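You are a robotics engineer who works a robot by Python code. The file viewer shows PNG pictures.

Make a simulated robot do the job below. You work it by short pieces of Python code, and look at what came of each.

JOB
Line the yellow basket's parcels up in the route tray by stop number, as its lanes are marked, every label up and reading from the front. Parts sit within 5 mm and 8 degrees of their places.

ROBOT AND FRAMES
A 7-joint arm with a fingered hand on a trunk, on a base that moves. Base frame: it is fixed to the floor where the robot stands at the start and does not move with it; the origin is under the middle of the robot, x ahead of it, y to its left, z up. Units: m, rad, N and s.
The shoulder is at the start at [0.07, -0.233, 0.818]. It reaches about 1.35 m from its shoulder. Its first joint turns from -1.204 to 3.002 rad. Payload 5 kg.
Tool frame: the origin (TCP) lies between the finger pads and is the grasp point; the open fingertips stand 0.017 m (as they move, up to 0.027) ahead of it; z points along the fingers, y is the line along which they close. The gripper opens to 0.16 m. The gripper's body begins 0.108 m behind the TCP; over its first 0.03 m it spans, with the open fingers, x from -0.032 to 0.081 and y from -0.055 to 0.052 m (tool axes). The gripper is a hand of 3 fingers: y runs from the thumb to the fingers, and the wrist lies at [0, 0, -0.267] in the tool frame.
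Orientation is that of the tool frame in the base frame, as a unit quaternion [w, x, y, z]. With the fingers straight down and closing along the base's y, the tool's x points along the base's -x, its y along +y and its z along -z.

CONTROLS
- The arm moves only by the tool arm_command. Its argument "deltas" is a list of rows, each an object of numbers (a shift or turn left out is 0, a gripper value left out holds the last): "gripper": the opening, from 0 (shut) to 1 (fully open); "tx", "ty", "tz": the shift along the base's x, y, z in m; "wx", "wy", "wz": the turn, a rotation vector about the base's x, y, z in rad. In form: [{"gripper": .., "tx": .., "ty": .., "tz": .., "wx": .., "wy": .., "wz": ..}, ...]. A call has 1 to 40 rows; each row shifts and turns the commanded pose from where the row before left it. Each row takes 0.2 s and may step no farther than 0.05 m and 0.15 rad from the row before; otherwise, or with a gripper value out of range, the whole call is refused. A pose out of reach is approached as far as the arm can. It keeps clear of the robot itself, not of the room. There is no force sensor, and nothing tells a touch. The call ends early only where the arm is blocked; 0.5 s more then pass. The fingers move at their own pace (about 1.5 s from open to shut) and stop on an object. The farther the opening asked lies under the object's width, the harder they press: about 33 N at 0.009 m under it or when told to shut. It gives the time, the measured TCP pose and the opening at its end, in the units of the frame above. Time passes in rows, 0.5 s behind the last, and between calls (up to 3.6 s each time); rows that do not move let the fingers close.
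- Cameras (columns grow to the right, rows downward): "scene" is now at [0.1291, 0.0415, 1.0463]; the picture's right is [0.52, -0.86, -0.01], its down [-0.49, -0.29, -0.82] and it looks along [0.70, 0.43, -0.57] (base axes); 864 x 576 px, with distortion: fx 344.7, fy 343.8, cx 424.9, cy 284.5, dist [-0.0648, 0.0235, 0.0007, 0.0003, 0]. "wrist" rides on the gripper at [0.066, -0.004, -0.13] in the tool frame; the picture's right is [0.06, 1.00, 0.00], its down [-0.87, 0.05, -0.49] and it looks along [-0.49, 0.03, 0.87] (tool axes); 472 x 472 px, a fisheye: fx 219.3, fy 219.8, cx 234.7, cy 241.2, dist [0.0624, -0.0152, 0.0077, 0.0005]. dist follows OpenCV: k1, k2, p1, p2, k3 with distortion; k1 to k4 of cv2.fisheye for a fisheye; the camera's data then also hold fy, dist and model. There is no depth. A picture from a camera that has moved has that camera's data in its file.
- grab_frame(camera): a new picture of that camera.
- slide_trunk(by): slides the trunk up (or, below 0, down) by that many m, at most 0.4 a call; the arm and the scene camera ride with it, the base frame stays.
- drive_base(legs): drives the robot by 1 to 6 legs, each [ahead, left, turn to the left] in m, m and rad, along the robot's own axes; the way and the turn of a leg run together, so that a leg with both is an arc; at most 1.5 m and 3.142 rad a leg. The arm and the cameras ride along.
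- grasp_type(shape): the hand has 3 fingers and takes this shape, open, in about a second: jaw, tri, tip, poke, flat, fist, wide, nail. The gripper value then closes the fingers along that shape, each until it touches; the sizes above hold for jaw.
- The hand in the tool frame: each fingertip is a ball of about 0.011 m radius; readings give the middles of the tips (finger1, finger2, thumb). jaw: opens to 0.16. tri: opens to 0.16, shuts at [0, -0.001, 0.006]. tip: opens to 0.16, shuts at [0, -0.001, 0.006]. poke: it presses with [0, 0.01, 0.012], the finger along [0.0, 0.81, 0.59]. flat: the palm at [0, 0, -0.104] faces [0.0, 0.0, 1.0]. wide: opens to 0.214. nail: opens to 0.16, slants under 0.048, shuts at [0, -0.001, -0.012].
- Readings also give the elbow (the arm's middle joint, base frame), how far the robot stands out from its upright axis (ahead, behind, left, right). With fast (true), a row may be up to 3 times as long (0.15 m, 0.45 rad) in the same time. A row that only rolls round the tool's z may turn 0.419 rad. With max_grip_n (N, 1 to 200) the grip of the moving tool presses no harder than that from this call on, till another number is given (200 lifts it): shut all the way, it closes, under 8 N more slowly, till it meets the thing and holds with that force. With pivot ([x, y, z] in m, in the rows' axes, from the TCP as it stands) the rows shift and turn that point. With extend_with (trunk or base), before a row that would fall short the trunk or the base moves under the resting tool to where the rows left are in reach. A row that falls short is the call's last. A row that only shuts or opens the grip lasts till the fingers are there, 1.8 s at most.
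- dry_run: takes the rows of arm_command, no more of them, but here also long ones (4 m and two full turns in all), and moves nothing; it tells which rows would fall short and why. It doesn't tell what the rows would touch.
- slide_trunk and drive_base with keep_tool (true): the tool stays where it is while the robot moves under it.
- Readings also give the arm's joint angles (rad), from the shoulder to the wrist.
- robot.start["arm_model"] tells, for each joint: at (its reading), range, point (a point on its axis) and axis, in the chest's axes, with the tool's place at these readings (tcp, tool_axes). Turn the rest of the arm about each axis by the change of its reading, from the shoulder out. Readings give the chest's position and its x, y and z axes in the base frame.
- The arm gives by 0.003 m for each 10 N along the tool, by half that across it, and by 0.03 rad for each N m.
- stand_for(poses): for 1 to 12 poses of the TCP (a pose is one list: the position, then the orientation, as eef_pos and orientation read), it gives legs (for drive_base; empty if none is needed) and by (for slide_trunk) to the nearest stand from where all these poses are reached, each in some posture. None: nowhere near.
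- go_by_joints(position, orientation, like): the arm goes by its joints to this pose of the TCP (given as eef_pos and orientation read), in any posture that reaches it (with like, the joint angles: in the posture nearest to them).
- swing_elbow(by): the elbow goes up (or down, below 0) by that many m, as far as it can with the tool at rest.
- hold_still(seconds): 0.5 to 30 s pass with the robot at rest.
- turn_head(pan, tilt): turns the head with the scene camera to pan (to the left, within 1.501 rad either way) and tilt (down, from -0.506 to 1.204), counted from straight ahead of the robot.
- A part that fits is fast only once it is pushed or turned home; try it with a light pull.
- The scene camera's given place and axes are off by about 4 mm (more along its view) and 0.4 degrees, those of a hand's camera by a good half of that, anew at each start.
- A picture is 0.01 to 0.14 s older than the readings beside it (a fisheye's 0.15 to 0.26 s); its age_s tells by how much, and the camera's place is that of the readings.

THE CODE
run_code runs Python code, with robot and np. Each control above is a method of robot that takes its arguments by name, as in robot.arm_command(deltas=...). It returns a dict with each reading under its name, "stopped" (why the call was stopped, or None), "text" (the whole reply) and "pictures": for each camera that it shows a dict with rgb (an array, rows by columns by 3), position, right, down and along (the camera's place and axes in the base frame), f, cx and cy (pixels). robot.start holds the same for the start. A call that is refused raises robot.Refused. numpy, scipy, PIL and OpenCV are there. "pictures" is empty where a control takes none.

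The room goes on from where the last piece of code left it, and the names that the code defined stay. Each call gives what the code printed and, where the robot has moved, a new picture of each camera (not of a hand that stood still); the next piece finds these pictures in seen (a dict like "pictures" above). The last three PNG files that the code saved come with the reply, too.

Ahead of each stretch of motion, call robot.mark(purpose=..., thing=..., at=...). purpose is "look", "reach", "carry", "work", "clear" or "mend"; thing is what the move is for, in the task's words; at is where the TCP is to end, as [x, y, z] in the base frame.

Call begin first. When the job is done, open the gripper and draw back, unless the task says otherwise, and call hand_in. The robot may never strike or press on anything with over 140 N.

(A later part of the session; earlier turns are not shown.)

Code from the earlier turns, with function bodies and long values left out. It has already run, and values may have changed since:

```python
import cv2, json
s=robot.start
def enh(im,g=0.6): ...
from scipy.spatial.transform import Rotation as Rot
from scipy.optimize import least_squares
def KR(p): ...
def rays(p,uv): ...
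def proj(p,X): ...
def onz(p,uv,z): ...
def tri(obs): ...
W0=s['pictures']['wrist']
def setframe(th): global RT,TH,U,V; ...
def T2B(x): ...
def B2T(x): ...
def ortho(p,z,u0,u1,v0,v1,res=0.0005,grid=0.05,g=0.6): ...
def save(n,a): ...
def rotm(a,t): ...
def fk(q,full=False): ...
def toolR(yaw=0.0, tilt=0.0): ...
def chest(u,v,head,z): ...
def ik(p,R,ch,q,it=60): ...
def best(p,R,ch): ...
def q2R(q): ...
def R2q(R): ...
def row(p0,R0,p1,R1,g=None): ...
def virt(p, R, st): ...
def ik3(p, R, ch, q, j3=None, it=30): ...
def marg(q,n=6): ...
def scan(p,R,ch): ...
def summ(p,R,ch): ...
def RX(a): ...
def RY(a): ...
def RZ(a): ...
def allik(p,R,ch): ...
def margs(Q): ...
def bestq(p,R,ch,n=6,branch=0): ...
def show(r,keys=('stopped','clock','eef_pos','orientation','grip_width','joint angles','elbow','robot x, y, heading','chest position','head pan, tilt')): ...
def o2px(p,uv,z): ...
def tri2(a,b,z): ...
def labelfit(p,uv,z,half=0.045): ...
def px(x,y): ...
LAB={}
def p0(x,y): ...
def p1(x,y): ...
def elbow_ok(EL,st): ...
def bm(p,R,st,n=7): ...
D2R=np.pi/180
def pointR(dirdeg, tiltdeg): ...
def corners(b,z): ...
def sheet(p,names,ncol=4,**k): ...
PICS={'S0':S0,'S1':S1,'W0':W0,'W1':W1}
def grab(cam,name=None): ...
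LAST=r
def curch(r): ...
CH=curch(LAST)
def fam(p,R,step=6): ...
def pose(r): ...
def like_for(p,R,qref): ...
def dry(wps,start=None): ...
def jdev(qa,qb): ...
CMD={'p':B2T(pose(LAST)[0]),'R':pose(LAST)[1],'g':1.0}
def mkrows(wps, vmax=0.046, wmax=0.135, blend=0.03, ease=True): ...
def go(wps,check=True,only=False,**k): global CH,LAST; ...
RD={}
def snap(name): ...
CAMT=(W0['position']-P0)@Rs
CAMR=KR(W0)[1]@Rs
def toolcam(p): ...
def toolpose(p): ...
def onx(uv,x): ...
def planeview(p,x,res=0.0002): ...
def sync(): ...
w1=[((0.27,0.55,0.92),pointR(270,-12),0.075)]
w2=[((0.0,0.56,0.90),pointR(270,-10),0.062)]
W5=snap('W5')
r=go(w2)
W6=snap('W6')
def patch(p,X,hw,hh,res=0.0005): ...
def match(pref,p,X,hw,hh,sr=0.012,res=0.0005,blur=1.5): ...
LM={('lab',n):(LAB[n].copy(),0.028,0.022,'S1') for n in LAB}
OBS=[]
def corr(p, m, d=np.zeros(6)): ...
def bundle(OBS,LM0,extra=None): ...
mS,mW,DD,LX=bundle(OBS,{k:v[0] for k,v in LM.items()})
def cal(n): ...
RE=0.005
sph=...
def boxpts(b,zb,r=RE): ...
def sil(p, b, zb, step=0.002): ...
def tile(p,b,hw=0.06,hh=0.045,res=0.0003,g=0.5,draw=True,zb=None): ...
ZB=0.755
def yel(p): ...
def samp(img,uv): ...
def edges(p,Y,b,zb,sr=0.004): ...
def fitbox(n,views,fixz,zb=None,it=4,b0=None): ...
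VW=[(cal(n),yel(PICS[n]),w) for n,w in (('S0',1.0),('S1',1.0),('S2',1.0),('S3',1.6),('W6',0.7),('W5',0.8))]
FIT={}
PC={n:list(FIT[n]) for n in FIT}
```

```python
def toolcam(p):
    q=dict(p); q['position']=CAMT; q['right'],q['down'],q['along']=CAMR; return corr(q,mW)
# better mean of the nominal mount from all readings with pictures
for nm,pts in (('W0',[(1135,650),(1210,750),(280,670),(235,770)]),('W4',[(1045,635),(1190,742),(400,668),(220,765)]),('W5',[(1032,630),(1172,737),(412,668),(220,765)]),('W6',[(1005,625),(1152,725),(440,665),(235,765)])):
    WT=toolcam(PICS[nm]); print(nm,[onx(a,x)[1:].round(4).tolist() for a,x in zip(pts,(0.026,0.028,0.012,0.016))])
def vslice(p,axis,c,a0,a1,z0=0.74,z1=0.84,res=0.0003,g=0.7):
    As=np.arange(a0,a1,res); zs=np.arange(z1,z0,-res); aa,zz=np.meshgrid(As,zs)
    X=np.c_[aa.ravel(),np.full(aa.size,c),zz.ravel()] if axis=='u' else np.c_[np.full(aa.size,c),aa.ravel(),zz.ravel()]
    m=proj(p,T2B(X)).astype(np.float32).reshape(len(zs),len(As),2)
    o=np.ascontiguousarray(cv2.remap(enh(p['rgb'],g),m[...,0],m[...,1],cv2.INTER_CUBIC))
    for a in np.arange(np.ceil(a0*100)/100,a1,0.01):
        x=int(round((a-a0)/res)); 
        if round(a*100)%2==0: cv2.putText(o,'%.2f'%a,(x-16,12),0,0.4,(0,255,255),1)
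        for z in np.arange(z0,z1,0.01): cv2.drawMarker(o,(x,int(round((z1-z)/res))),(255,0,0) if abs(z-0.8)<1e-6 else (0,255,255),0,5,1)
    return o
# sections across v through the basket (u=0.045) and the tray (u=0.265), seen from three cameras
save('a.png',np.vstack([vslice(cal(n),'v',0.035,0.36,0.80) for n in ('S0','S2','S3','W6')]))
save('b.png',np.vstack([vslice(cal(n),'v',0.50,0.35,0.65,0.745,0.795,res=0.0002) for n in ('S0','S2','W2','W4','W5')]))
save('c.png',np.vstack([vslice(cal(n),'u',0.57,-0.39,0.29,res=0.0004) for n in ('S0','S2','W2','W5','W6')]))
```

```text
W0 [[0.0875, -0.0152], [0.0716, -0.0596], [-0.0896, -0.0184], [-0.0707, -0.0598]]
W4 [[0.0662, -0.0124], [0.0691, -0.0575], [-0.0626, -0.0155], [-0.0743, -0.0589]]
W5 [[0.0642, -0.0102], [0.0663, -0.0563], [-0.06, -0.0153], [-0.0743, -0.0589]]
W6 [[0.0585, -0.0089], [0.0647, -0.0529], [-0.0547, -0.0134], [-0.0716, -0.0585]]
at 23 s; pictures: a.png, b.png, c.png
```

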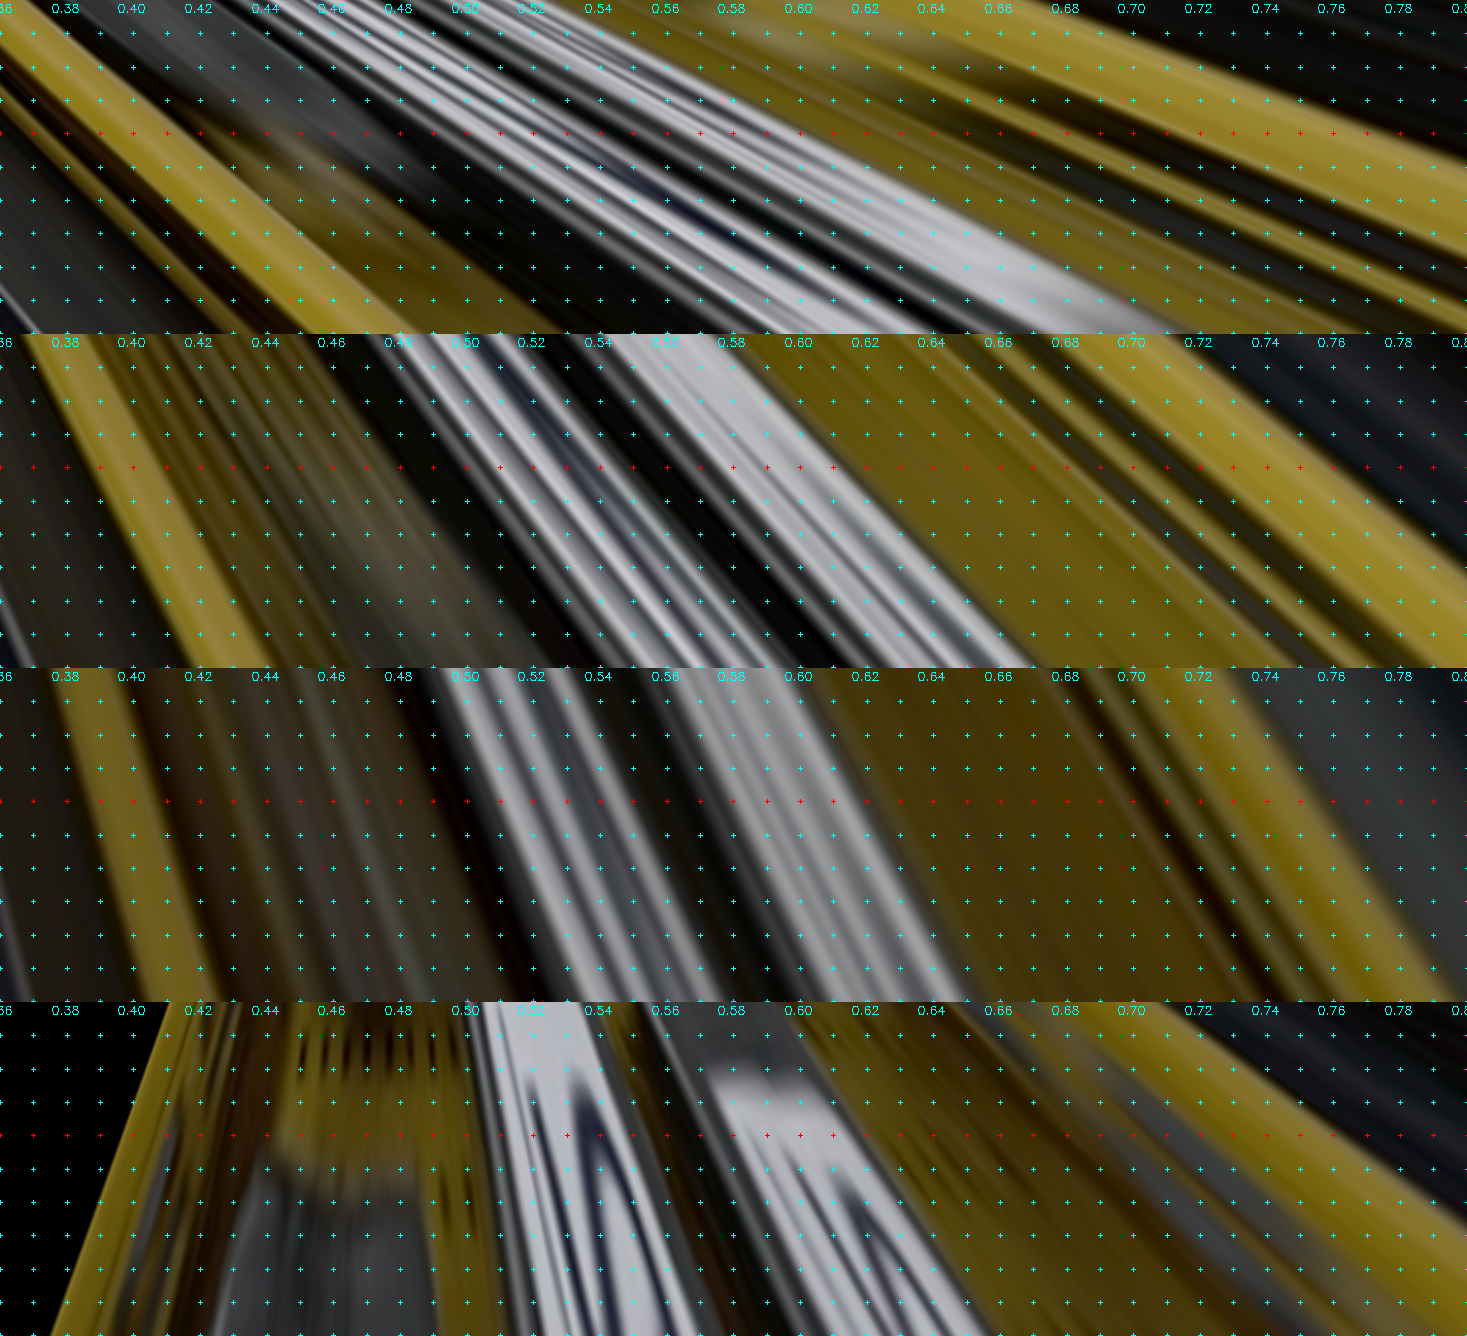

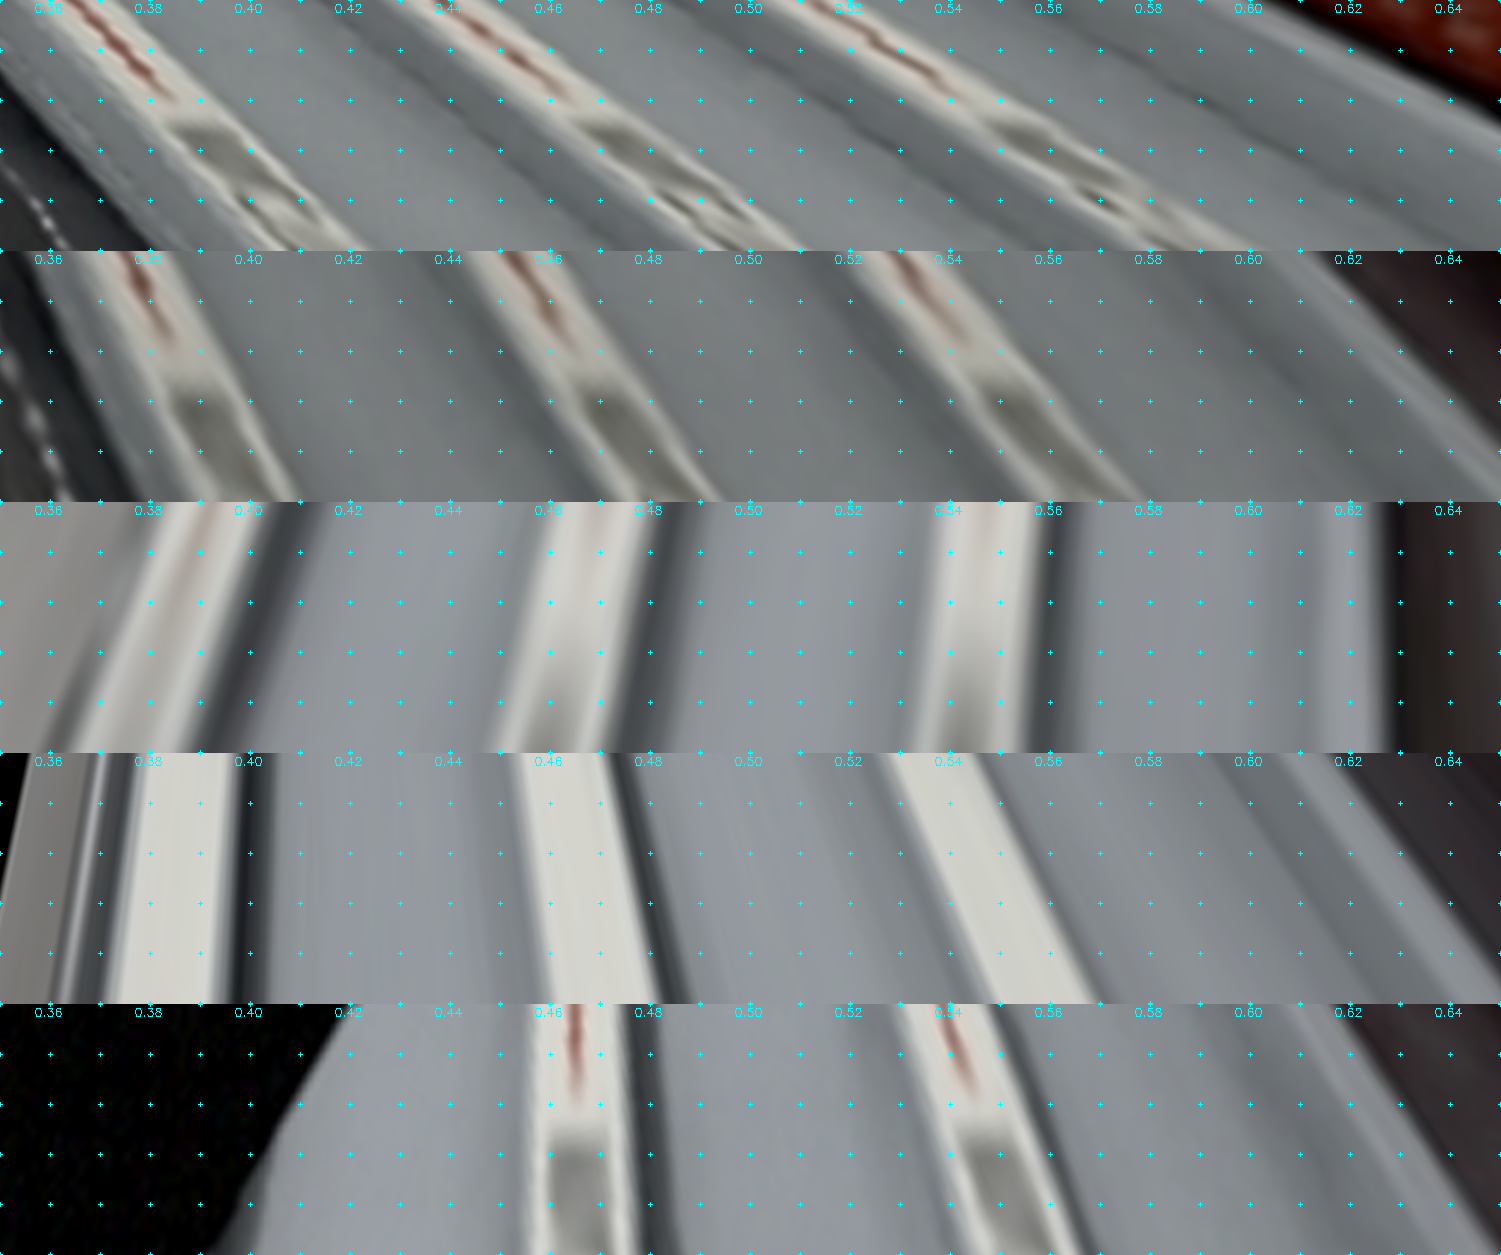

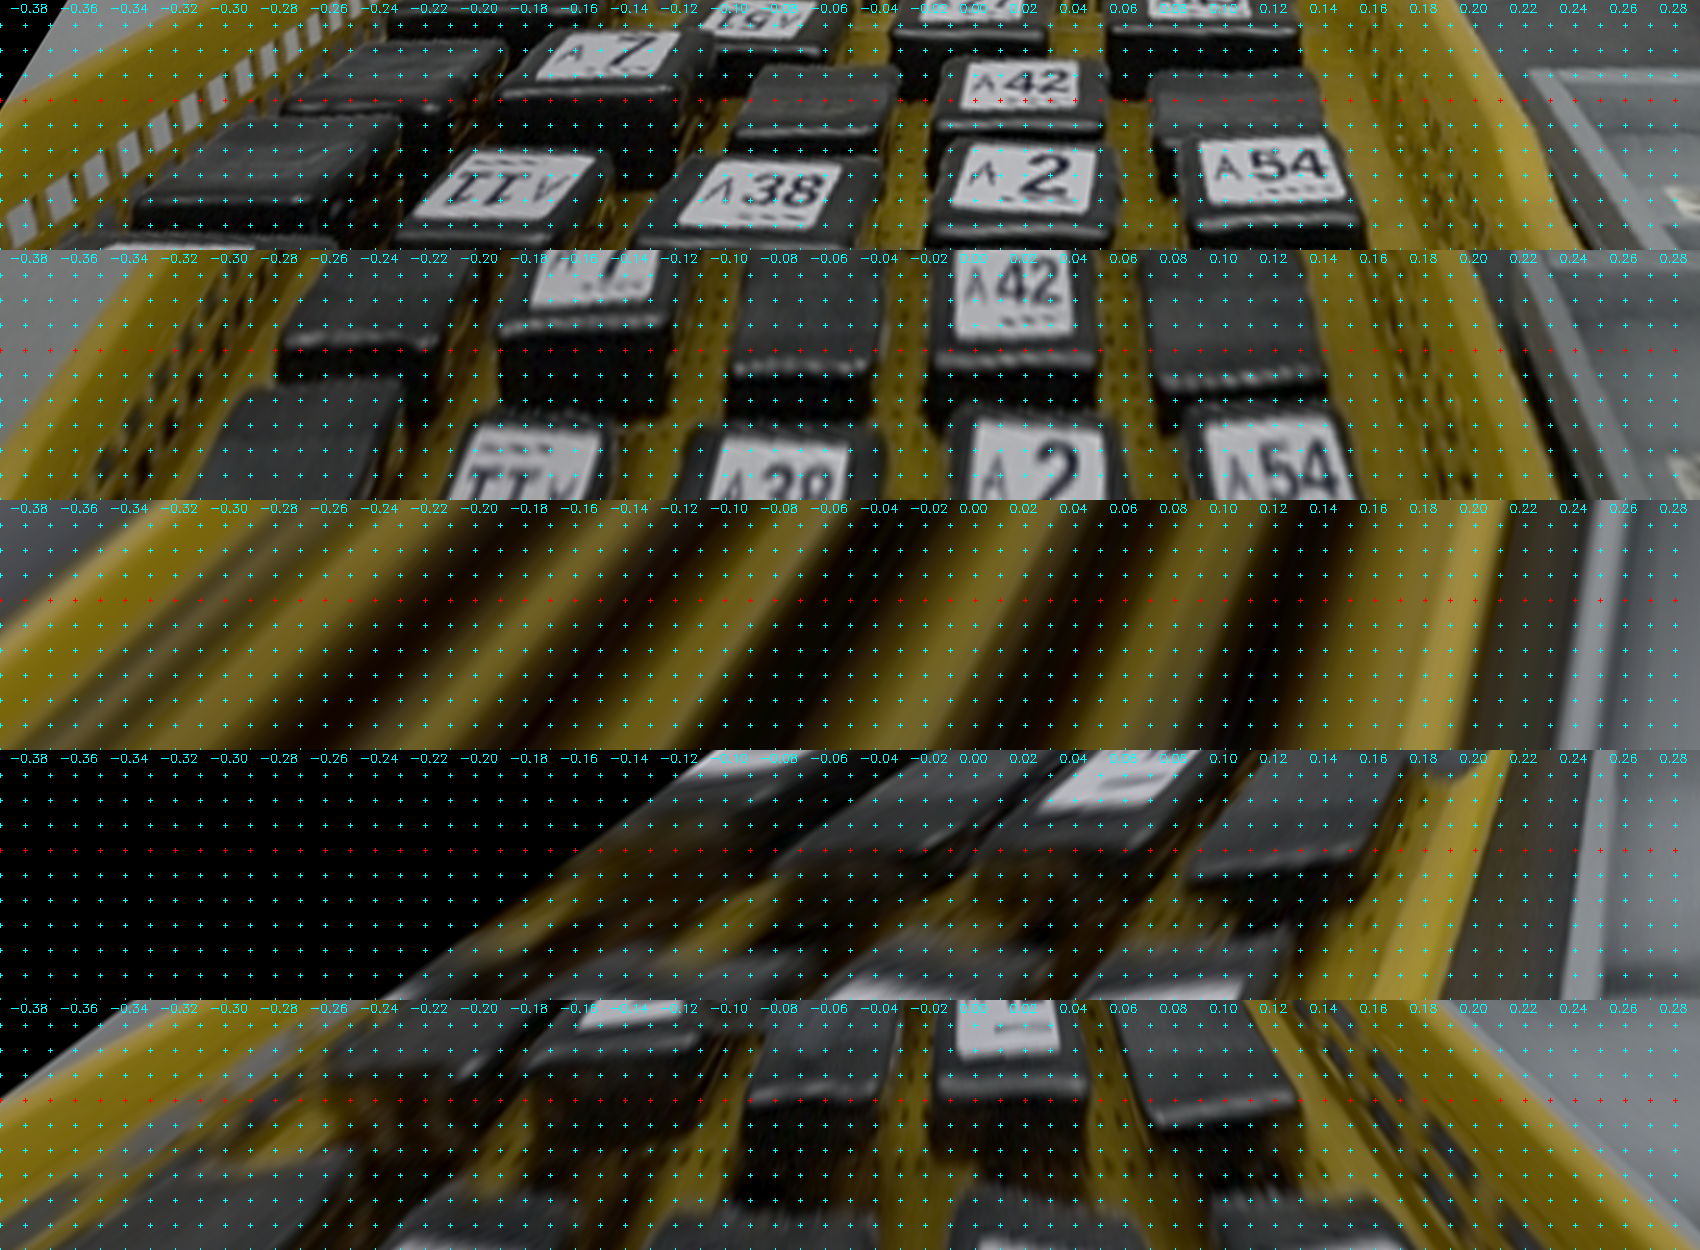

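```python
ZT=0.752; ZB=0.7555; ZF=0.7615
def setp(n,**k):
    for a,v in k.items(): PC[n][['u','v','yaw','L','D','top'].index(a)]=v
for n,y in {14:1.2,51:-4,27:2,45:1,7:4,42:2,11:-1.7,38:-2.9,2:-3.5,54:3,30:-0.8,21:-0.5}.items():
    X=LX[('lab',n)]; setp(n,u=X[0],v=X[1],yaw=y,D=0.052)
for n,L in {14:0.097,51:0.083,27:0.076,45:0.095,7:0.074,42:0.072,11:0.062,38:0.079,2:0.067,54:0.061,30:0.091,21:0.083}.items(): setp(n,L=L)
PC['U1']=[-0.2535,0.6045,-1,0.064,0.052,0.7962]; PC['U2']=[-0.0727,0.604,2.5,0.062,0.052,0.7836]; PC['U3']=[0.1085,0.603,3,0.072,0.052,0.7825]
PC['U4']=[-0.254,0.534,2.5,0.061,0.052,0.801]; PC['U5']=[-0.127,0.4625,2.8,0.089,0.052,0.7841]; PC['U6']=[-0.0101,0.4618,-1.5,0.088,0.052,0.7965]
BOT={n:ZB for n in PC}
OPS=[0.05,0.062,0.0757,0.084,0.16]
def chain(op):
    f=lambda a:np.interp(op,OPS,a); out=[]
    yt=op/2+0.0108
    for x in (0.015,-0.015):
        out.append(([np.array([x,yt,0.006]),np.array([x,yt+f([0.0185,0.0172,0.0152,0.0135,-0.003]),f([-0.007,-0.0089,-0.0106,-0.0124,-0.0152])]),np.array([x,f([0.061,0.0647,0.067,0.069,0.0716]),f([-0.051,-0.053,-0.056,-0.0575,-0.0596])]),np.array([x,0.04,-0.104])],[0.011,0.011,0.012,0.014]))
    yt=op/2+0.0118
    out.append(([np.array([0,-yt,0.0054]),np.array([0,-yt-f([0.0138,0.0121,0.010,0.0087,-0.002]),f([-0.012,-0.0134,-0.015,-0.0155,-0.0184])]),np.array([0,-f([0.069,0.0716,0.0735,0.0743,0.071]),-0.059]),np.array([0,-0.04,-0.104])],[0.012,0.012,0.014,0.015]))
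    return out
def handsph(op):
    P=[];Rr=[];tag=[]
    for i,(J,r) in enumerate(chain(op)):
        for k in range(3):
            n=(8,10,8)[k]
            for t in np.arange(n)/n: P.append(J[k]+(J[k+1]-J[k])*t); Rr.append(r[k]+(r[k+1]-r[k])*t); tag.append('f1 f2 th'.split()[i]+str(k))
    for x in(-0.023,0,0.023):
        for y in(-0.045,-0.02,0,0.02,0.045):
            for z in(-0.116,-0.135,-0.155): P.append([x,y,z]); Rr.append(0.012); tag.append('palm')
    for x in(0.045,0.075):
        for y in(-0.025,0,0.02):
            for z in(-0.114,-0.14): P.append([x,y,z]); Rr.append(0.007); tag.append('cam')
    for z in(-0.19,-0.22,-0.25,-0.28): P.append([0,0,z]); Rr.append(0.048); tag.append('wrist')
    return np.array(P),np.array(Rr),tag
def sdbox(X,c,h,yaw=0,r=0.0):
    d=(X-c)@rotm([0,0,1],yaw*D2R); q=np.abs(d)-(np.array(h)-r)
    return np.linalg.norm(np.maximum(q,0),axis=1)+np.minimum(q.max(1),0)-r
def bx(u0,u1,v0,v1,z0,z1): return (np.array([u0+u1,v0+v1,z0+z1])/2,np.array([u1-u0,v1-v0,z1-z0])/2)
TU0,TU1=0.2485,0.7255; LV=[0.426,0.506,0.586]
STAT={'table':bx(-0.36,0.995,0.358,1.04,0.70,ZT),'trayfloor':bx(0.237,0.737,0.3745,0.627,ZT,ZF),
'div1':bx(TU0,TU1,0.3745,0.397,ZF,0.7738),'div2':bx(TU0,TU1,0.455,0.477,ZF,0.7738),'div3':bx(TU0,TU1,0.535,0.557,ZF,0.7738),
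'back':bx(0.237,0.737,0.615,0.627,ZF,0.7855),'endL':bx(0.237,TU0,0.3745,0.627,ZF,0.7855),'endR':bx(TU1,0.737,0.3745,0.627,ZF,0.7855),
'red':bx(0.47,0.87,0.65,0.98,ZT,0.875),'bfloor':bx(-0.312,0.166,0.422,0.714,ZT,ZB),
'rimF':bx(-0.351,0.205,0.386,0.404,0.802,0.811),'rimB':bx(-0.351,0.205,0.732,0.75,0.802,0.811),'rimL':bx(-0.351,-0.332,0.386,0.75,0.802,0.811),'rimR':bx(0.186,0.205,0.386,0.75,0.802,0.811),
'hanL':bx(-0.351,-0.334,0.49,0.645,0.802,0.824),'hanR':bx(0.188,0.205,0.49,0.645,0.802,0.824),'bigA':bx(-0.22,0.1,0.85,1.02,ZT,0.86)}
def sdseg(a,z,a0,a1):
    A=np.array([a0,ZB]);B=np.array([a1,0.805]);P=np.c_[a,z]-A;t=np.clip(P@(B-A)/((B-A)@(B-A)),0,1); return np.linalg.norm(P-t[:,None]*(B-A),axis=1)
def world(X,skip=(),pcs=None):
    o={}
    for k,(c,h) in STAT.items(): o[k]=sdbox(X,c,h,0,0.003 if k[:3] in('rim','han') else 0)
    inb=(X[:,0]<0.2)
    o['wall']=np.where(inb,np.minimum.reduce([sdseg(X[:,1],X[:,2],0.422,0.404),sdseg(X[:,1],X[:,2],0.714,0.732),sdseg(X[:,0],X[:,2],-0.312,-0.332),sdseg(X[:,0],X[:,2],0.166,0.186)]),1)
    for n,b in (PC if pcs is None else pcs).items():
        if n in skip: continue
        zb=BOT.get(n,ZF); o[n]=sdbox(X,np.array([b[0],b[1],(b[5]+zb)/2]),[b[3]/2,b[4]/2,(b[5]-zb)/2],b[2],0.004)
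    return o
def clear(p,R,op,skip=(),top=3,pcs=None):
    P,r,tag=handsph(op); X=np.array(p)+B2T(P@R.T); o=world(X,skip,pcs); res=[]
    for k,d in o.items():
        d=d-r; i=np.argmin(d); res.append((round(float(d[i])*1000,1),k,tag[i]))
    res.sort(key=lambda a:a[0]); return res[:top]
def tipTCP(mid,R): return np.array(mid)-0.0058*B2T(R[:,2])
for n in ('U4','U6','U1','U5','U3','U2',42,7,30):
    b=PC[n]; print(n,'H',round((b[5]-ZB)*1000))
    for d in (270,90):
        for tl in (-12,0,12):
            R=pointR(d+b[2],tl); zc=b[5]-0.005-0.015*abs(np.sin(tl*D2R))
            p=tipTCP([b[0],b[1],zc],R); print('   ',d,tl,clear(p,R,b[3]+0.002,skip=(n,)))
ST=np.array([0.86,0.41,0.782])
for d in (305,315,325):
    print('station dir',d)
    for t in (-85,-75,-65,-40,0,40,65,70):
        R=pointR(d,t); Q,EL=allik(T2B(ST),R,CH); m=margs(Q).min(1) if len(Q) else np.array([-9]); k=np.argmax(m)
        print('  ',t,round(m[k],2),Q[k].round(2) if len(Q) else None,clear(ST,R,0.1,top=2))
```

```text
U4 H 46
    270 -12 [(2.3, 11, 'th0'), (6.8, 'wall', 'f11'), (7.3, 'rimL', 'f21')]
    270 0 [(4.0, 11, 'th0'), (7.2, 'rimL', 'f21'), (7.3, 'hanL', 'f21')]
    270 12 [(2.3, 11, 'th0'), (5.3, 'wall', 'f21'), (6.1, 'rimL', 'f21')]
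    90 -12 [(0.7, 11, 'f10'), (6.8, 'hanL', 'th1'), (10.1, 'rimL', 'th1')]
    90 0 [(4.0, 11, 'f20'), (8.6, 'hanL', 'th1'), (11.7, 'rimL', 'th1')]
    90 12 [(-0.8, 11, 'f20'), (7.4, 'hanL', 'th1'), (10.5, 'rimL', 'th1')]
U6 H 41
    270 -12 [(-3.8, 21, 'th0'), (3.9, 'U5', 'f10'), (18.5, 38, 'f20')]
    270 0 [(-2.7, 21, 'th0'), (7.5, 'U5', 'f10'), (18.2, 38, 'f20')]
    270 12 [(-3.9, 21, 'th0'), (5.9, 'U5', 'f20'), (17.3, 38, 'f20')]
    90 -12 [(-7.0, 21, 'f10'), (5.4, 'U5', 'th0'), (17.8, 2, 'f10')]
    90 0 [(-3.4, 21, 'f10'), (6.9, 'U5', 'th0'), (19.1, 2, 'f10')]
    90 12 [(-6.5, 21, 'f20'), (5.4, 'U5', 'th0'), (18.6, 'bfloor', 'f20')]
U1 H 41
    270 -12 [(-8.4, 7, 'th0'), (3.5, 'wall', 'f11'), (5.6, 'rimL', 'f11')]
    270 0 [(-6.9, 7, 'th0'), (6.1, 'wall', 'f11'), (6.4, 'rimL', 'f11')]
    270 12 [(-8.8, 7, 'th0'), (4.1, 'wall', 'f21'), (6.3, 'rimL', 'f21')]
    90 -12 [(-14.5, 7, 'f10'), (5.2, 'hanL', 'th1'), (8.2, 'rimL', 'th1')]
    90 0 [(-9.9, 7, 'f10'), (6.5, 'hanL', 'th1'), (9.6, 'rimL', 'th1')]
    90 12 [(-12.8, 7, 'f20'), (4.9, 'hanL', 'th1'), (8.0, 'rimL', 'th1')]
U5 H 29
    270 -12 [(-10.5, 30, 'f21'), (-3.4, 'U6', 'th1'), (6.2, 'bfloor', 'f10')]
    270 0 [(-10.7, 30, 'f21'), (-1.9, 'U6', 'th0'), (12.0, 'bfloor', 'th0')]
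    270 12 [(-11.3, 30, 'f21'), (-2.8, 'U6', 'th1'), (6.2, 'bfloor', 'f20')]
    90 -12 [(-8.5, 30, 'th1'), (-5.8, 'U6', 'f21'), (6.2, 'bfloor', 'f10')]
    90 0 [(-7.3, 30, 'th1'), (-5.8, 'U6', 'f21'), (12.0, 'bfloor', 'th0')]
    90 12 [(-7.9, 30, 'th1'), (-7.6, 'U6', 'f21'), (6.2, 'bfloor', 'f20')]
U3 H 27
    270 -12 [(-13.6, 42, 'f10'), (-2.8, 'hanR', 'th1'), (0.1, 'rimR', 'th1')]
    270 0 [(-9.8, 42, 'f20'), (-0.8, 'hanR', 'th1'), (1.9, 'rimR', 'th1')]
    270 12 [(-13.8, 42, 'f20'), (-1.7, 'hanR', 'th1'), (0.9, 'rimR', 'th1')]
    90 -12 [(-9.1, 42, 'th0'), (-3.5, 'wall', 'f11'), (1.5, 'rimR', 'f21')]
    90 0 [(-7.5, 42, 'th0'), (-2.7, 'wall', 'f21'), (1.2, 'rimR', 'f21')]
    90 12 [(-9.0, 42, 'th0'), (-5.3, 'wall', 'f21'), (-0.0, 'rimR', 'f21')]
U2 H 28
    270 -12 [(-18.0, 7, 'f21'), (-10.2, 42, 'th0'), (5.7, 'bfloor', 'f10')]
    270 0 [(-17.7, 7, 'f21'), (-8.4, 42, 'th0'), (11.5, 'bfloor', 'th0')]
    270 12 [(-18.5, 7, 'f21'), (-10.2, 42, 'th0'), (5.7, 'bfloor', 'f20')]
    90 -12 [(-15.1, 7, 'th1'), (-14.6, 42, 'f10'), (5.7, 'bfloor', 'f10')]
    90 0 [(-14.1, 7, 'th1'), (-10.5, 42, 'f20'), (11.5, 'bfloor', 'th0')]
    90 12 [(-15.3, 7, 'th1'), (-14.9, 42, 'f20'), (5.7, 'bfloor', 'f20')]
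42 H 32
    270 -12 [(-8.0, 'U2', 'f10'), (-4.1, 'U3', 'th0'), (10.0, 'bfloor', 'f10')]
    270 0 [(-3.6, 'U2', 'f10'), (-2.6, 'U3', 'th0'), (15.8, 'bfloor', 'th0')]
    270 12 [(-7.8, 'U2', 'f20'), (-4.1, 'U3', 'th0'), (10.0, 'bfloor', 'f20')]
    90 -12 [(-6.9, 'U3', 'f10'), (-5.2, 'U2', 'th0'), (10.0, 'bfloor', 'f10')]
    90 0 [(-3.7, 'U2', 'th0'), (-2.5, 'U3', 'f10'), (15.7, 45, 'f10')]
    90 12 [(-6.5, 'U3', 'f20'), (-5.2, 'U2', 'th0'), (10.0, 'bfloor', 'f20')]
7 H 45
    270 -12 [(-5.5, 'U1', 'f10'), (2.1, 'U2', 'th0'), (12.1, 'U4', 'f11')]
    270 0 [(-3.2, 'U1', 'f20'), (4.5, 'U2', 'th0'), (16.6, 'U4', 'f10')]
    270 12 [(-7.7, 'U1', 'f20'), (2.1, 'U2', 'th0'), (18.6, 'U4', 'f10')]
    90 -12 [(-3.8, 'U1', 'th0'), (1.6, 'U2', 'f10'), (16.2, 51, 'f10')]
    90 0 [(-2.3, 'U1', 'th0'), (5.4, 'U2', 'f20'), (18.5, 51, 'f10')]
    90 12 [(-3.6, 'U1', 'th0'), (1.0, 'U2', 'f20'), (18.7, 51, 'f10')]
30 H 47
    270 -12 [(5.9, 'U5', 'th0'), (10.1, 'rimL', 'f11'), (10.2, 'wall', 'f11')]
    270 0 [(8.1, 'U5', 'th0'), (11.5, 'rimL', 'f11'), (12.9, 'wall', 'f11')]
    270 12 [(5.9, 'U5', 'th0'), (10.6, 'rimL', 'f21'), (10.7, 'wall', 'f21')]
    90 -12 [(4.6, 'U5', 'f10'), (13.5, 'rimL', 'th1'), (13.8, 'wall', 'th0')]
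    90 0 [(8.7, 'U5', 'f10'), (14.6, 'rimL', 'th0'), (14.9, 'wall', 'th0')]
    90 12 [(6.2, 'U5', 'f20'), (13.4, 'rimL', 'th1'), (13.8, 'wall', 'th0')]
station dir 305
   -85 0.32 [-0.4   0.87 -0.05  0.39 -0.02  1.68 -0.84] [(3.5, 'table', 'f10'), (58.9, 'endR', 'f20')]
   -75 0.57 [-0.58  0.95  0.08  0.61 -0.54  1.43 -1.29] [(3.0, 'table', 'f10'), (57.3, 'endR', 'f20')]
   -65 0.51 [-0.64  0.95  0.31  0.69 -0.96  1.13 -1.61] [(2.9, 'table', 'f10'), (55.9, 'endR', 'f20')]
   -40 0.61 [-0.4   1.48 -1.27  1.13  0.86  0.52 -0.07] [(4.8, 'table', 'f10'), (53.3, 'endR', 'f20')]
   0 0.92 [ 0.08  1.65 -1.29  1.46 -0.37  0.17 -0.45] [(12.6, 'table', 'th0'), (46.2, 'endR', 'f21')]
   40 0.56 [1.   0.32 2.01 1.32 0.87 0.16 1.12] [(4.8, 'table', 'f20'), (35.9, 'endR', 'f21')]
   65 0.6 [0.88 0.28 1.96 1.07 0.87 0.61 1.36] [(-7.1, 'red', 'wrist'), (2.9, 'table', 'f20')]
   70 0.59 [0.86 0.29 1.98 1.01 0.86 0.73 1.4 ] [(-23.4, 'red', 'wrist'), (2.9, 'table', 'f20')]
station dir 315
   -85 -9 None [(3.5, 'table', 'f10'), (64.7, 'endR', 'f20')]
   -75 0.37 [-0.42  0.98 -0.26  0.44 -0.01  1.64 -0.87] [(3.0, 'table', 'f10'), (62.8, 'endR', 'f20')]
   -65 0.59 [-0.56  1.07 -0.11  0.63 -0.61  1.39 -1.4 ] [(2.9, 'table', 'f10'), (61.1, 'endR', 'f20')]
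   -40 0.66 [-0.49  1.46 -1.1   1.06  0.78  0.71 -0.21] [(4.8, 'table', 'f10'), (58.2, 'endR', 'f20')]
   0 0.92 [ 0.08  1.65 -1.29  1.46 -0.37  0.17 -0.63] [(12.6, 'table', 'th0'), (52.2, 'endR', 'f21')]
   40 0.62 [0.95 0.24 1.95 1.4  0.84 0.01 1.01] [(4.8, 'table', 'f20'), (37.9, 'endR', 'f21')]
   65 0.58 [0.88 0.18 1.99 1.24 0.62 0.5  1.15] [(2.9, 'table', 'f20'), (14.6, 'endR', 'palm')]
   70 0.58 [0.86 0.17 1.98 1.19 0.61 0.6  1.19] [(2.9, 'table', 'f20'), (4.9, 'endR', 'palm')]
station dir 325
   -85 -9 None [(-11.9, 'table', 'cam'), (72.5, 'endR', 'f20')]
   -75 -9 None [(-5.2, 'table', 'cam'), (70.2, 'endR', 'f20')]
   -65 0.45 [-0.43  1.1  -0.46  0.54 -0.01  1.56 -0.94] [(2.9, 'table', 'f10'), (68.2, 'endR', 'f20')]
   -40 0.76 [-0.39  1.44 -1.14  0.99  0.71  0.87 -0.35] [(4.9, 'table', 'f10'), (64.8, 'endR', 'f20')]
   0 0.92 [ 0.08  1.65 -1.29  1.46 -0.37  0.17 -0.8 ] [(12.6, 'table', 'th0'), (61.1, 'endR', 'f21')]
   40 0.59 [ 0.93  0.19  1.96  1.49  0.73 -0.1   0.87] [(4.8, 'table', 'f20'), (41.3, 'endR', 'f22')]
   65 0.51 [0.9  0.11 2.06 1.37 0.39 0.37 0.98] [(2.9, 'table', 'f20'), (12.9, 'endR', 'palm')]
   70 0.5 [0.86 0.1  2.04 1.32 0.37 0.47 1.01] [(2.6, 'endR', 'palm'), (2.9, 'table', 'f20')]
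at 23 s; pictures: none, as the robot has not moved
```

```python
def drypath(seq,start=None):
    # seq: (p,dir,tilt); long rows split so that no turn is over 100 degrees
    p0,R0=start or (CMD['p'],CMD['R']); rows=[]
    for p,d,t in seq:
        R=pointR(d,t); rows.append(row(T2B(p0),R0,T2B(p),R)); p0,R0=np.array(p),R
    return robot.dry_run(deltas=rows)['text'].split('\nfingertips')[0]
u4=np.array([-0.254,0.534,0.795]); up=np.array([0,0,0.09])
for name,a1,sg,d0 in (('opt2 d270',15,1,270),('opt1 d270',20,-1,270)):
    b1=-sg*(90-a1); a2=68 if sg>0 else -75; b2=a2-sg*90
    base=[(u4+up,d0,sg*a1),(u4,d0,sg*a1),(u4+up,d0,sg*a1),((0.3,0.5,0.89),(d0+315)/2,0.3*b1),(ST+up,315,b1),(ST,315,b1),(ST,315,0),(ST,315,a2),(ST+up,315,a2)]
    print(name,drypath(base))
    for dst in ((0.32,0.426),(0.65,0.426),(0.32,0.586),(0.65,0.586)):
        q=np.array([dst[0],dst[1],0.785])
        print('   ',dst,'270:',drypath(base+[(q+up,270,b2),(q,270,b2)])[:110])
        print('   ',dst,' 90:',drypath(base+[((ST+q)/2+up,382,0.3*a2),(q+up,450,b2),(q,450,b2)])[:110])
```

```text
opt2 d270 would fall short: row 9 (row 9: joint 3, 5 at its end (1 is at the shoulder); short by 0.017 m and 0.0 rad; another posture of the arm reaches the last pose; with extend_with the robot looks for a place from which the rows are in reach)
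    (0.32, 0.426) 270: would fall short: row 9 (row 9: joint 3, 5 at its end (1 is at the shoulder); short by 0.017 m and 0.0 rad; an
    (0.32, 0.426)  90: would fall short: row 9, 10 (row 9: joint 3, 5 at its end (1 is at the shoulder); short by 0.017 m and 0.0 rad
    (0.65, 0.426) 270: would fall short: row 9 (row 9: joint 3, 5 at its end (1 is at the shoulder); short by 0.017 m and 0.0 rad; an
    (0.65, 0.426)  90: would fall short: row 9 (row 9: joint 3, 5 at its end (1 is at the shoulder); short by 0.017 m and 0.0 rad; an
    (0.32, 0.586) 270: would fall short: row 9 (row 9: joint 3, 5 at its end (1 is at the shoulder); short by 0.017 m and 0.0 rad; an
    (0.32, 0.586)  90: would fall short: row 9, 10 (row 9: joint 3, 5 at its end (1 is at the shoulder); short by 0.017 m and 0.0 rad
    (0.65, 0.586) 270: would fall short: row 9 (row 9: joint 3, 5 at its end (1 is at the shoulder); short by 0.017 m and 0.0 rad; an
    (0.65, 0.586)  90: would fall short: row 9 (row 9: joint 3, 5 at its end (1 is at the shoulder); short by 0.017 m and 0.0 rad; an
opt1 d270 would fall short: row 5 (row 5: joint 3, 5 at its end (1 is at the shoulder); short by 0.171 m and 0.279 rad; another posture of the arm reaches the last pose; with extend_with the robot looks for a place from which the rows are in reach)
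    (0.32, 0.426) 270: would fall short: row 5, 10, 11 (row 5: joint 3, 5 at its end (1 is at the shoulder); short by 0.171 m and 0.2
    (0.32, 0.426)  90: would fall short: row 5, 11, 12 (row 5: joint 3, 5 at its end (1 is at the shoulder); short by 0.171 m and 0.2
    (0.65, 0.426) 270: would fall short: row 5, 11 (row 5: joint 3, 5 at its end (1 is at the shoulder); short by 0.171 m and 0.279 r
    (0.65, 0.426)  90: would fall short: row 5 (row 5: joint 3, 5 at its end (1 is at the shoulder); short by 0.171 m and 0.279 rad; 
    (0.32, 0.586) 270: would fall short: row 5, 10, 11 (row 5: joint 3, 5 at its end (1 is at the shoulder); short by 0.171 m and 0.2
    (0.32, 0.586)  90: would fall short: row 5 (row 5: joint 3, 5 at its end (1 is at the shoulder); short by 0.171 m and 0.279 rad; 
    (0.65, 0.586) 270: would fall short: row 5, 11 (row 5: joint 3, 5 at its end (1 is at the shoulder); short by 0.171 m and 0.279 r
    (0.65, 0.586)  90: would fall short: row 5 (row 5: joint 3, 5 at its end (1 is at the shoulder); short by 0.171 m and 0.279 rad;
at 23 s; pictures: scene, wrist
```

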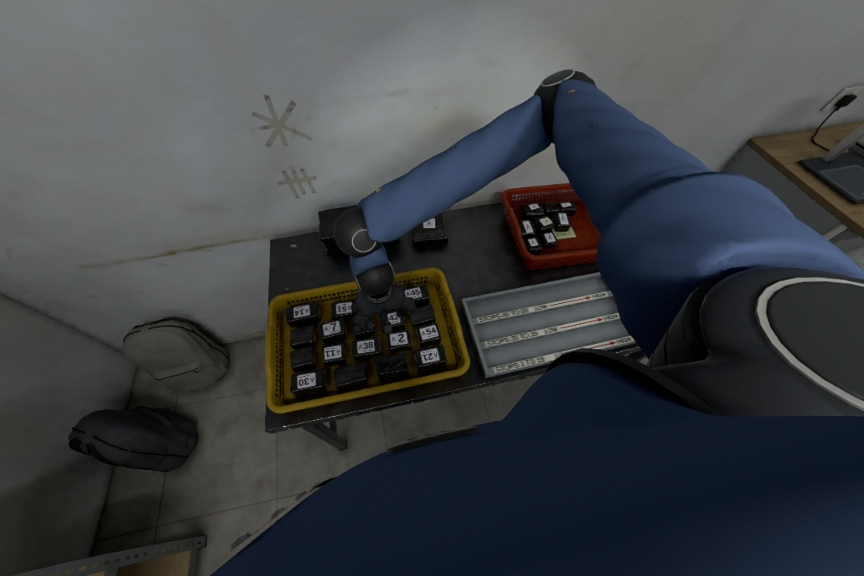

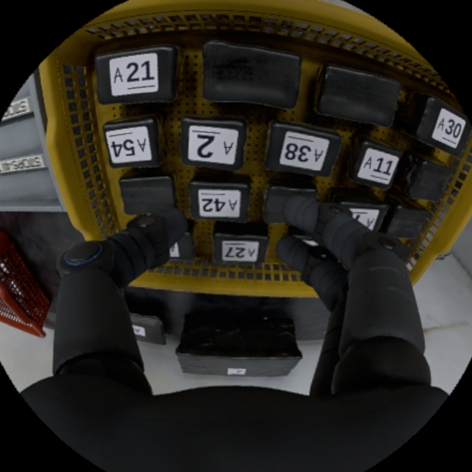

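```python
for t in (-75,-40,0,35,68):
    print('tilt',t); Q,EL=allik(T2B(ST),pointR(315,t),CH); m=margs(Q).min(1)
    for k in np.nonzero(m>0.0)[0][::14]: print('   ',Q[k].round(2),EL[k].round(2),round(m[k],2))
a1,d0=15,270; b1=-75
for a2 in (68,74):
    b2=a2-90
    base=[(u4+up,d0,a1),(u4,d0,a1),(u4+up,d0,a1),((0.3,0.5,0.89),(d0+315)/2,0.3*b1),(ST+0.6*up,315,b1),(ST,315,b1),(ST,315,0),(ST,315,a2),(ST+0.3*up,315,a2-3),(ST+up,315,a2-30)]
    print(a2,drypath(base))
    for dst in ((0.32,0.426),(0.65,0.426),(0.32,0.586),(0.65,0.586)):
        q=np.array([dst[0],dst[1],0.785])
        print('   ',dst,'270:',drypath(base+[(q+up,270,b2),(q,270,b2)])[:110])
        print('   ',dst,' 90:',drypath(base+[((ST+q)/2+up,382,0),(q+up,450,b2),(q,450,b2)])[:110])
```

```text
tilt -75
    [-0.21  0.99 -0.51  0.24 -0.52  1.77 -1.36] [0.67 0.18 1.2 ] 0.2
    [-0.42  0.98 -0.26  0.44 -0.01  1.64 -0.87] [0.68 0.11 1.21] 0.37
tilt -40
    [-0.56  0.85  0.83  0.84 -1.43  0.17 -1.85] [0.68 0.04 1.21] 0.04
    [-0.94  1.07  0.4   1.06 -0.77  0.71 -1.36] [0.74 0.04 1.34] 0.21
    [-1.14  1.24  0.14  1.14 -0.11  0.83 -0.87] [0.77 0.08 1.41] 0.01
    [-0.49  1.46 -1.1   1.06  0.78  0.71 -0.21] [0.76 0.2  1.42] 0.66
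    [ 2.44  2.21 -2.5   0.92 -1.23  0.42 -1.71] [0.7  0.03 1.26] 0.07
tilt 0
    [ 0.15  0.29  1.52  1.43 -0.69 -1.78 -3.  ] [0.39 0.24 1.  ] 0.0
    [ 0.27  0.37  1.72  1.31 -1.37 -1.9  -2.51] [0.42 0.29 1.03] 0.1
    [-1.15  1.27  0.45  1.41 -0.84 -0.02 -0.98] [0.77 0.11 1.43] 0.0
    [ 1.25  0.74  2.31  1.39  1.02 -0.15  0.38] [0.53 0.56 1.37] 0.25
    [-0.04  0.41  1.02  1.35  1.17 -1.84  1.92] [0.46 0.16 1.02] 0.16
    [ 0.02  0.31  1.2   1.45  0.51 -1.77  2.41] [0.41 0.18 1.  ] 0.24
    [ 0.09  0.27  1.38  1.47 -0.16 -1.76  2.9 ] [0.39 0.21 0.99] 0.1
    [ 0.08  1.65 -1.29  1.46 -0.37  0.17 -0.63] [0.76 0.24 1.53] 0.92
tilt 35
    [-0.33  0.52  0.61  1.48  0.24 -1.75 -3.  ] [0.53 0.06 1.06] 0.0
    [-0.27  0.47  0.78  1.47 -0.42 -1.75 -2.51] [0.51 0.07 1.04] 0.26
    [-0.16  0.46  0.92  1.38 -1.08 -1.81 -2.02] [0.49 0.12 1.03] 0.2
    [ 0.78  1.41 -1.73  1.37 -1.14 -0.29 -0.52] [0.73 0.31 1.42] 0.32
    [1.15 0.36 2.19 1.45 0.61 0.07 0.77] [0.35 0.61 1.29] 0.37
    [ 0.59  0.21  1.49  1.34  1.28 -0.44  1.26] [0.3  0.45 1.07] 0.19
    [-0.32  0.61  0.4   1.41  0.95 -1.79  2.76] [0.56 0.08 1.08] 0.22
tilt 68
    [-0.2   0.89 -0.27  1.2   0.67 -2.   -2.9 ] [0.64 0.17 1.16] 0.01
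    [-0.26  0.78  0.06  1.25 -0.01 -1.96 -2.41] [0.62 0.13 1.13] 0.05
    [-0.2   0.68  0.3   1.2  -0.69 -2.   -1.92] [0.58 0.14 1.09] 0.0
    [0.99 0.23 2.21 1.24 0.3  0.63 0.94] [0.28 0.58 1.2 ] 0.36
    [0.7  0.15 1.69 1.14 0.97 0.39 1.43] [0.26 0.49 1.1 ] 0.49
68 every row is in reach
    (0.32, 0.426) 270: every row is in reach
    (0.32, 0.426)  90: every row is in reach
    (0.65, 0.426) 270: every row is in reach
    (0.65, 0.426)  90: every row is in reach
    (0.32, 0.586) 270: every row is in reach
    (0.32, 0.586)  90: every row is in reach
    (0.65, 0.586) 270: every row is in reach
    (0.65, 0.586)  90: every row is in reach
74 every row is in reach
    (0.32, 0.426) 270: every row is in reach
    (0.32, 0.426)  90: every row is in reach
    (0.65, 0.426) 270: every row is in reach
    (0.65, 0.426)  90: every row is in reach
    (0.32, 0.586) 270: every row is in reach
    (0.32, 0.586)  90: every row is in reach
    (0.65, 0.586) 270: every row is in reach
    (0.65, 0.586)  90: every row is in reach
at 23 s; pictures: scene, wrist
```

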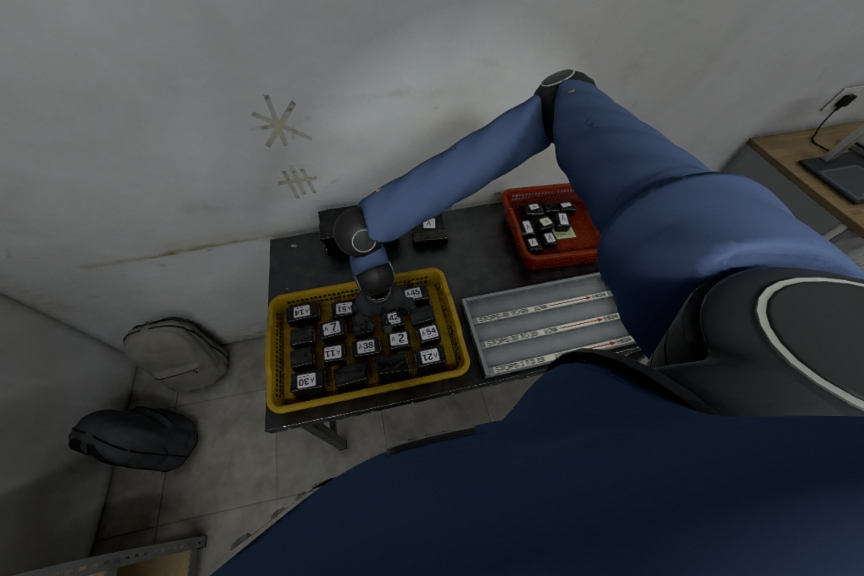

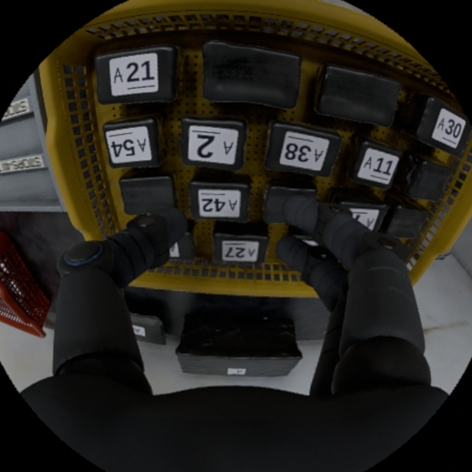

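```python
pairs=[(W0,s)]+[(PICS[n],RD[n]) for n in ('W4','W5','W6')]
for p,r in pairs:
    pm,Rm=pose(r); print((p['position']-pm)@Rm,Rot.from_matrix((KR(p)[1]@Rm).T@CAMR).as_rotvec())
CAMT=np.array([0.066,-0.004,-0.1295]); CAMR=KR(dict(W0,right=np.mean([(KR(p)[1]@pose(r)[1])[0] for p,r in pairs],0),down=np.mean([(KR(p)[1]@pose(r)[1])[1] for p,r in pairs],0),along=np.mean([(KR(p)[1]@pose(r)[1])[2] for p,r in pairs],0)))[1]
def ballsil(q,c,r,n=40):
    d=np.array(c)-q['position']; L=np.linalg.norm(d); d/=L; a=np.cross(d,[1,0,0.3]); a/=np.linalg.norm(a); b=np.cross(d,a); t=np.linspace(0,2*np.pi,n,endpoint=False)
    return proj(q,c-d*r*r/L+np.sqrt(r*r-r**4/L**2)*(np.outer(np.cos(t),a)+np.outer(np.sin(t),b)))
def tipview(p,tips,k=12,h=28):
    q=toolcam(p); ts=[]
    for c,r in zip(tips,(0.011,0.011,0.012)):
        x,y=np.round(proj(q,c)[0]).astype(int); o=cv2.resize(enh(p['rgb'],0.55)[y-h:y+h,x-h:x+h],None,fx=k/1.5,fy=k/1.5,interpolation=cv2.INTER_CUBIC)
        for e in ballsil(q,np.array(c),r): cv2.circle(o,tuple(np.round((e-[x-h,y-h]+0.5)*k/1.5-0.5).astype(int).tolist()),1,(255,255,0),-1)
        ts.append(o)
    return np.hstack(ts)
save('a.png',np.vstack([tipview(p,r['fingertips']) for p,r in (pairs[0],pairs[2],pairs[3])]))
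```

```text
[ 0.0663 -0.0048 -0.128 ] [0. 0. 0.]
[ 0.0666 -0.0032 -0.1292] [-0.0006 -0.0016 -0.0026]
[ 0.0665 -0.0039 -0.1295] [ 0.0003  0.0005 -0.0003]
[ 0.0666 -0.0021 -0.1275] [-0.0015 -0.001   0.0004]
at 23 s; pictures: a.png
```

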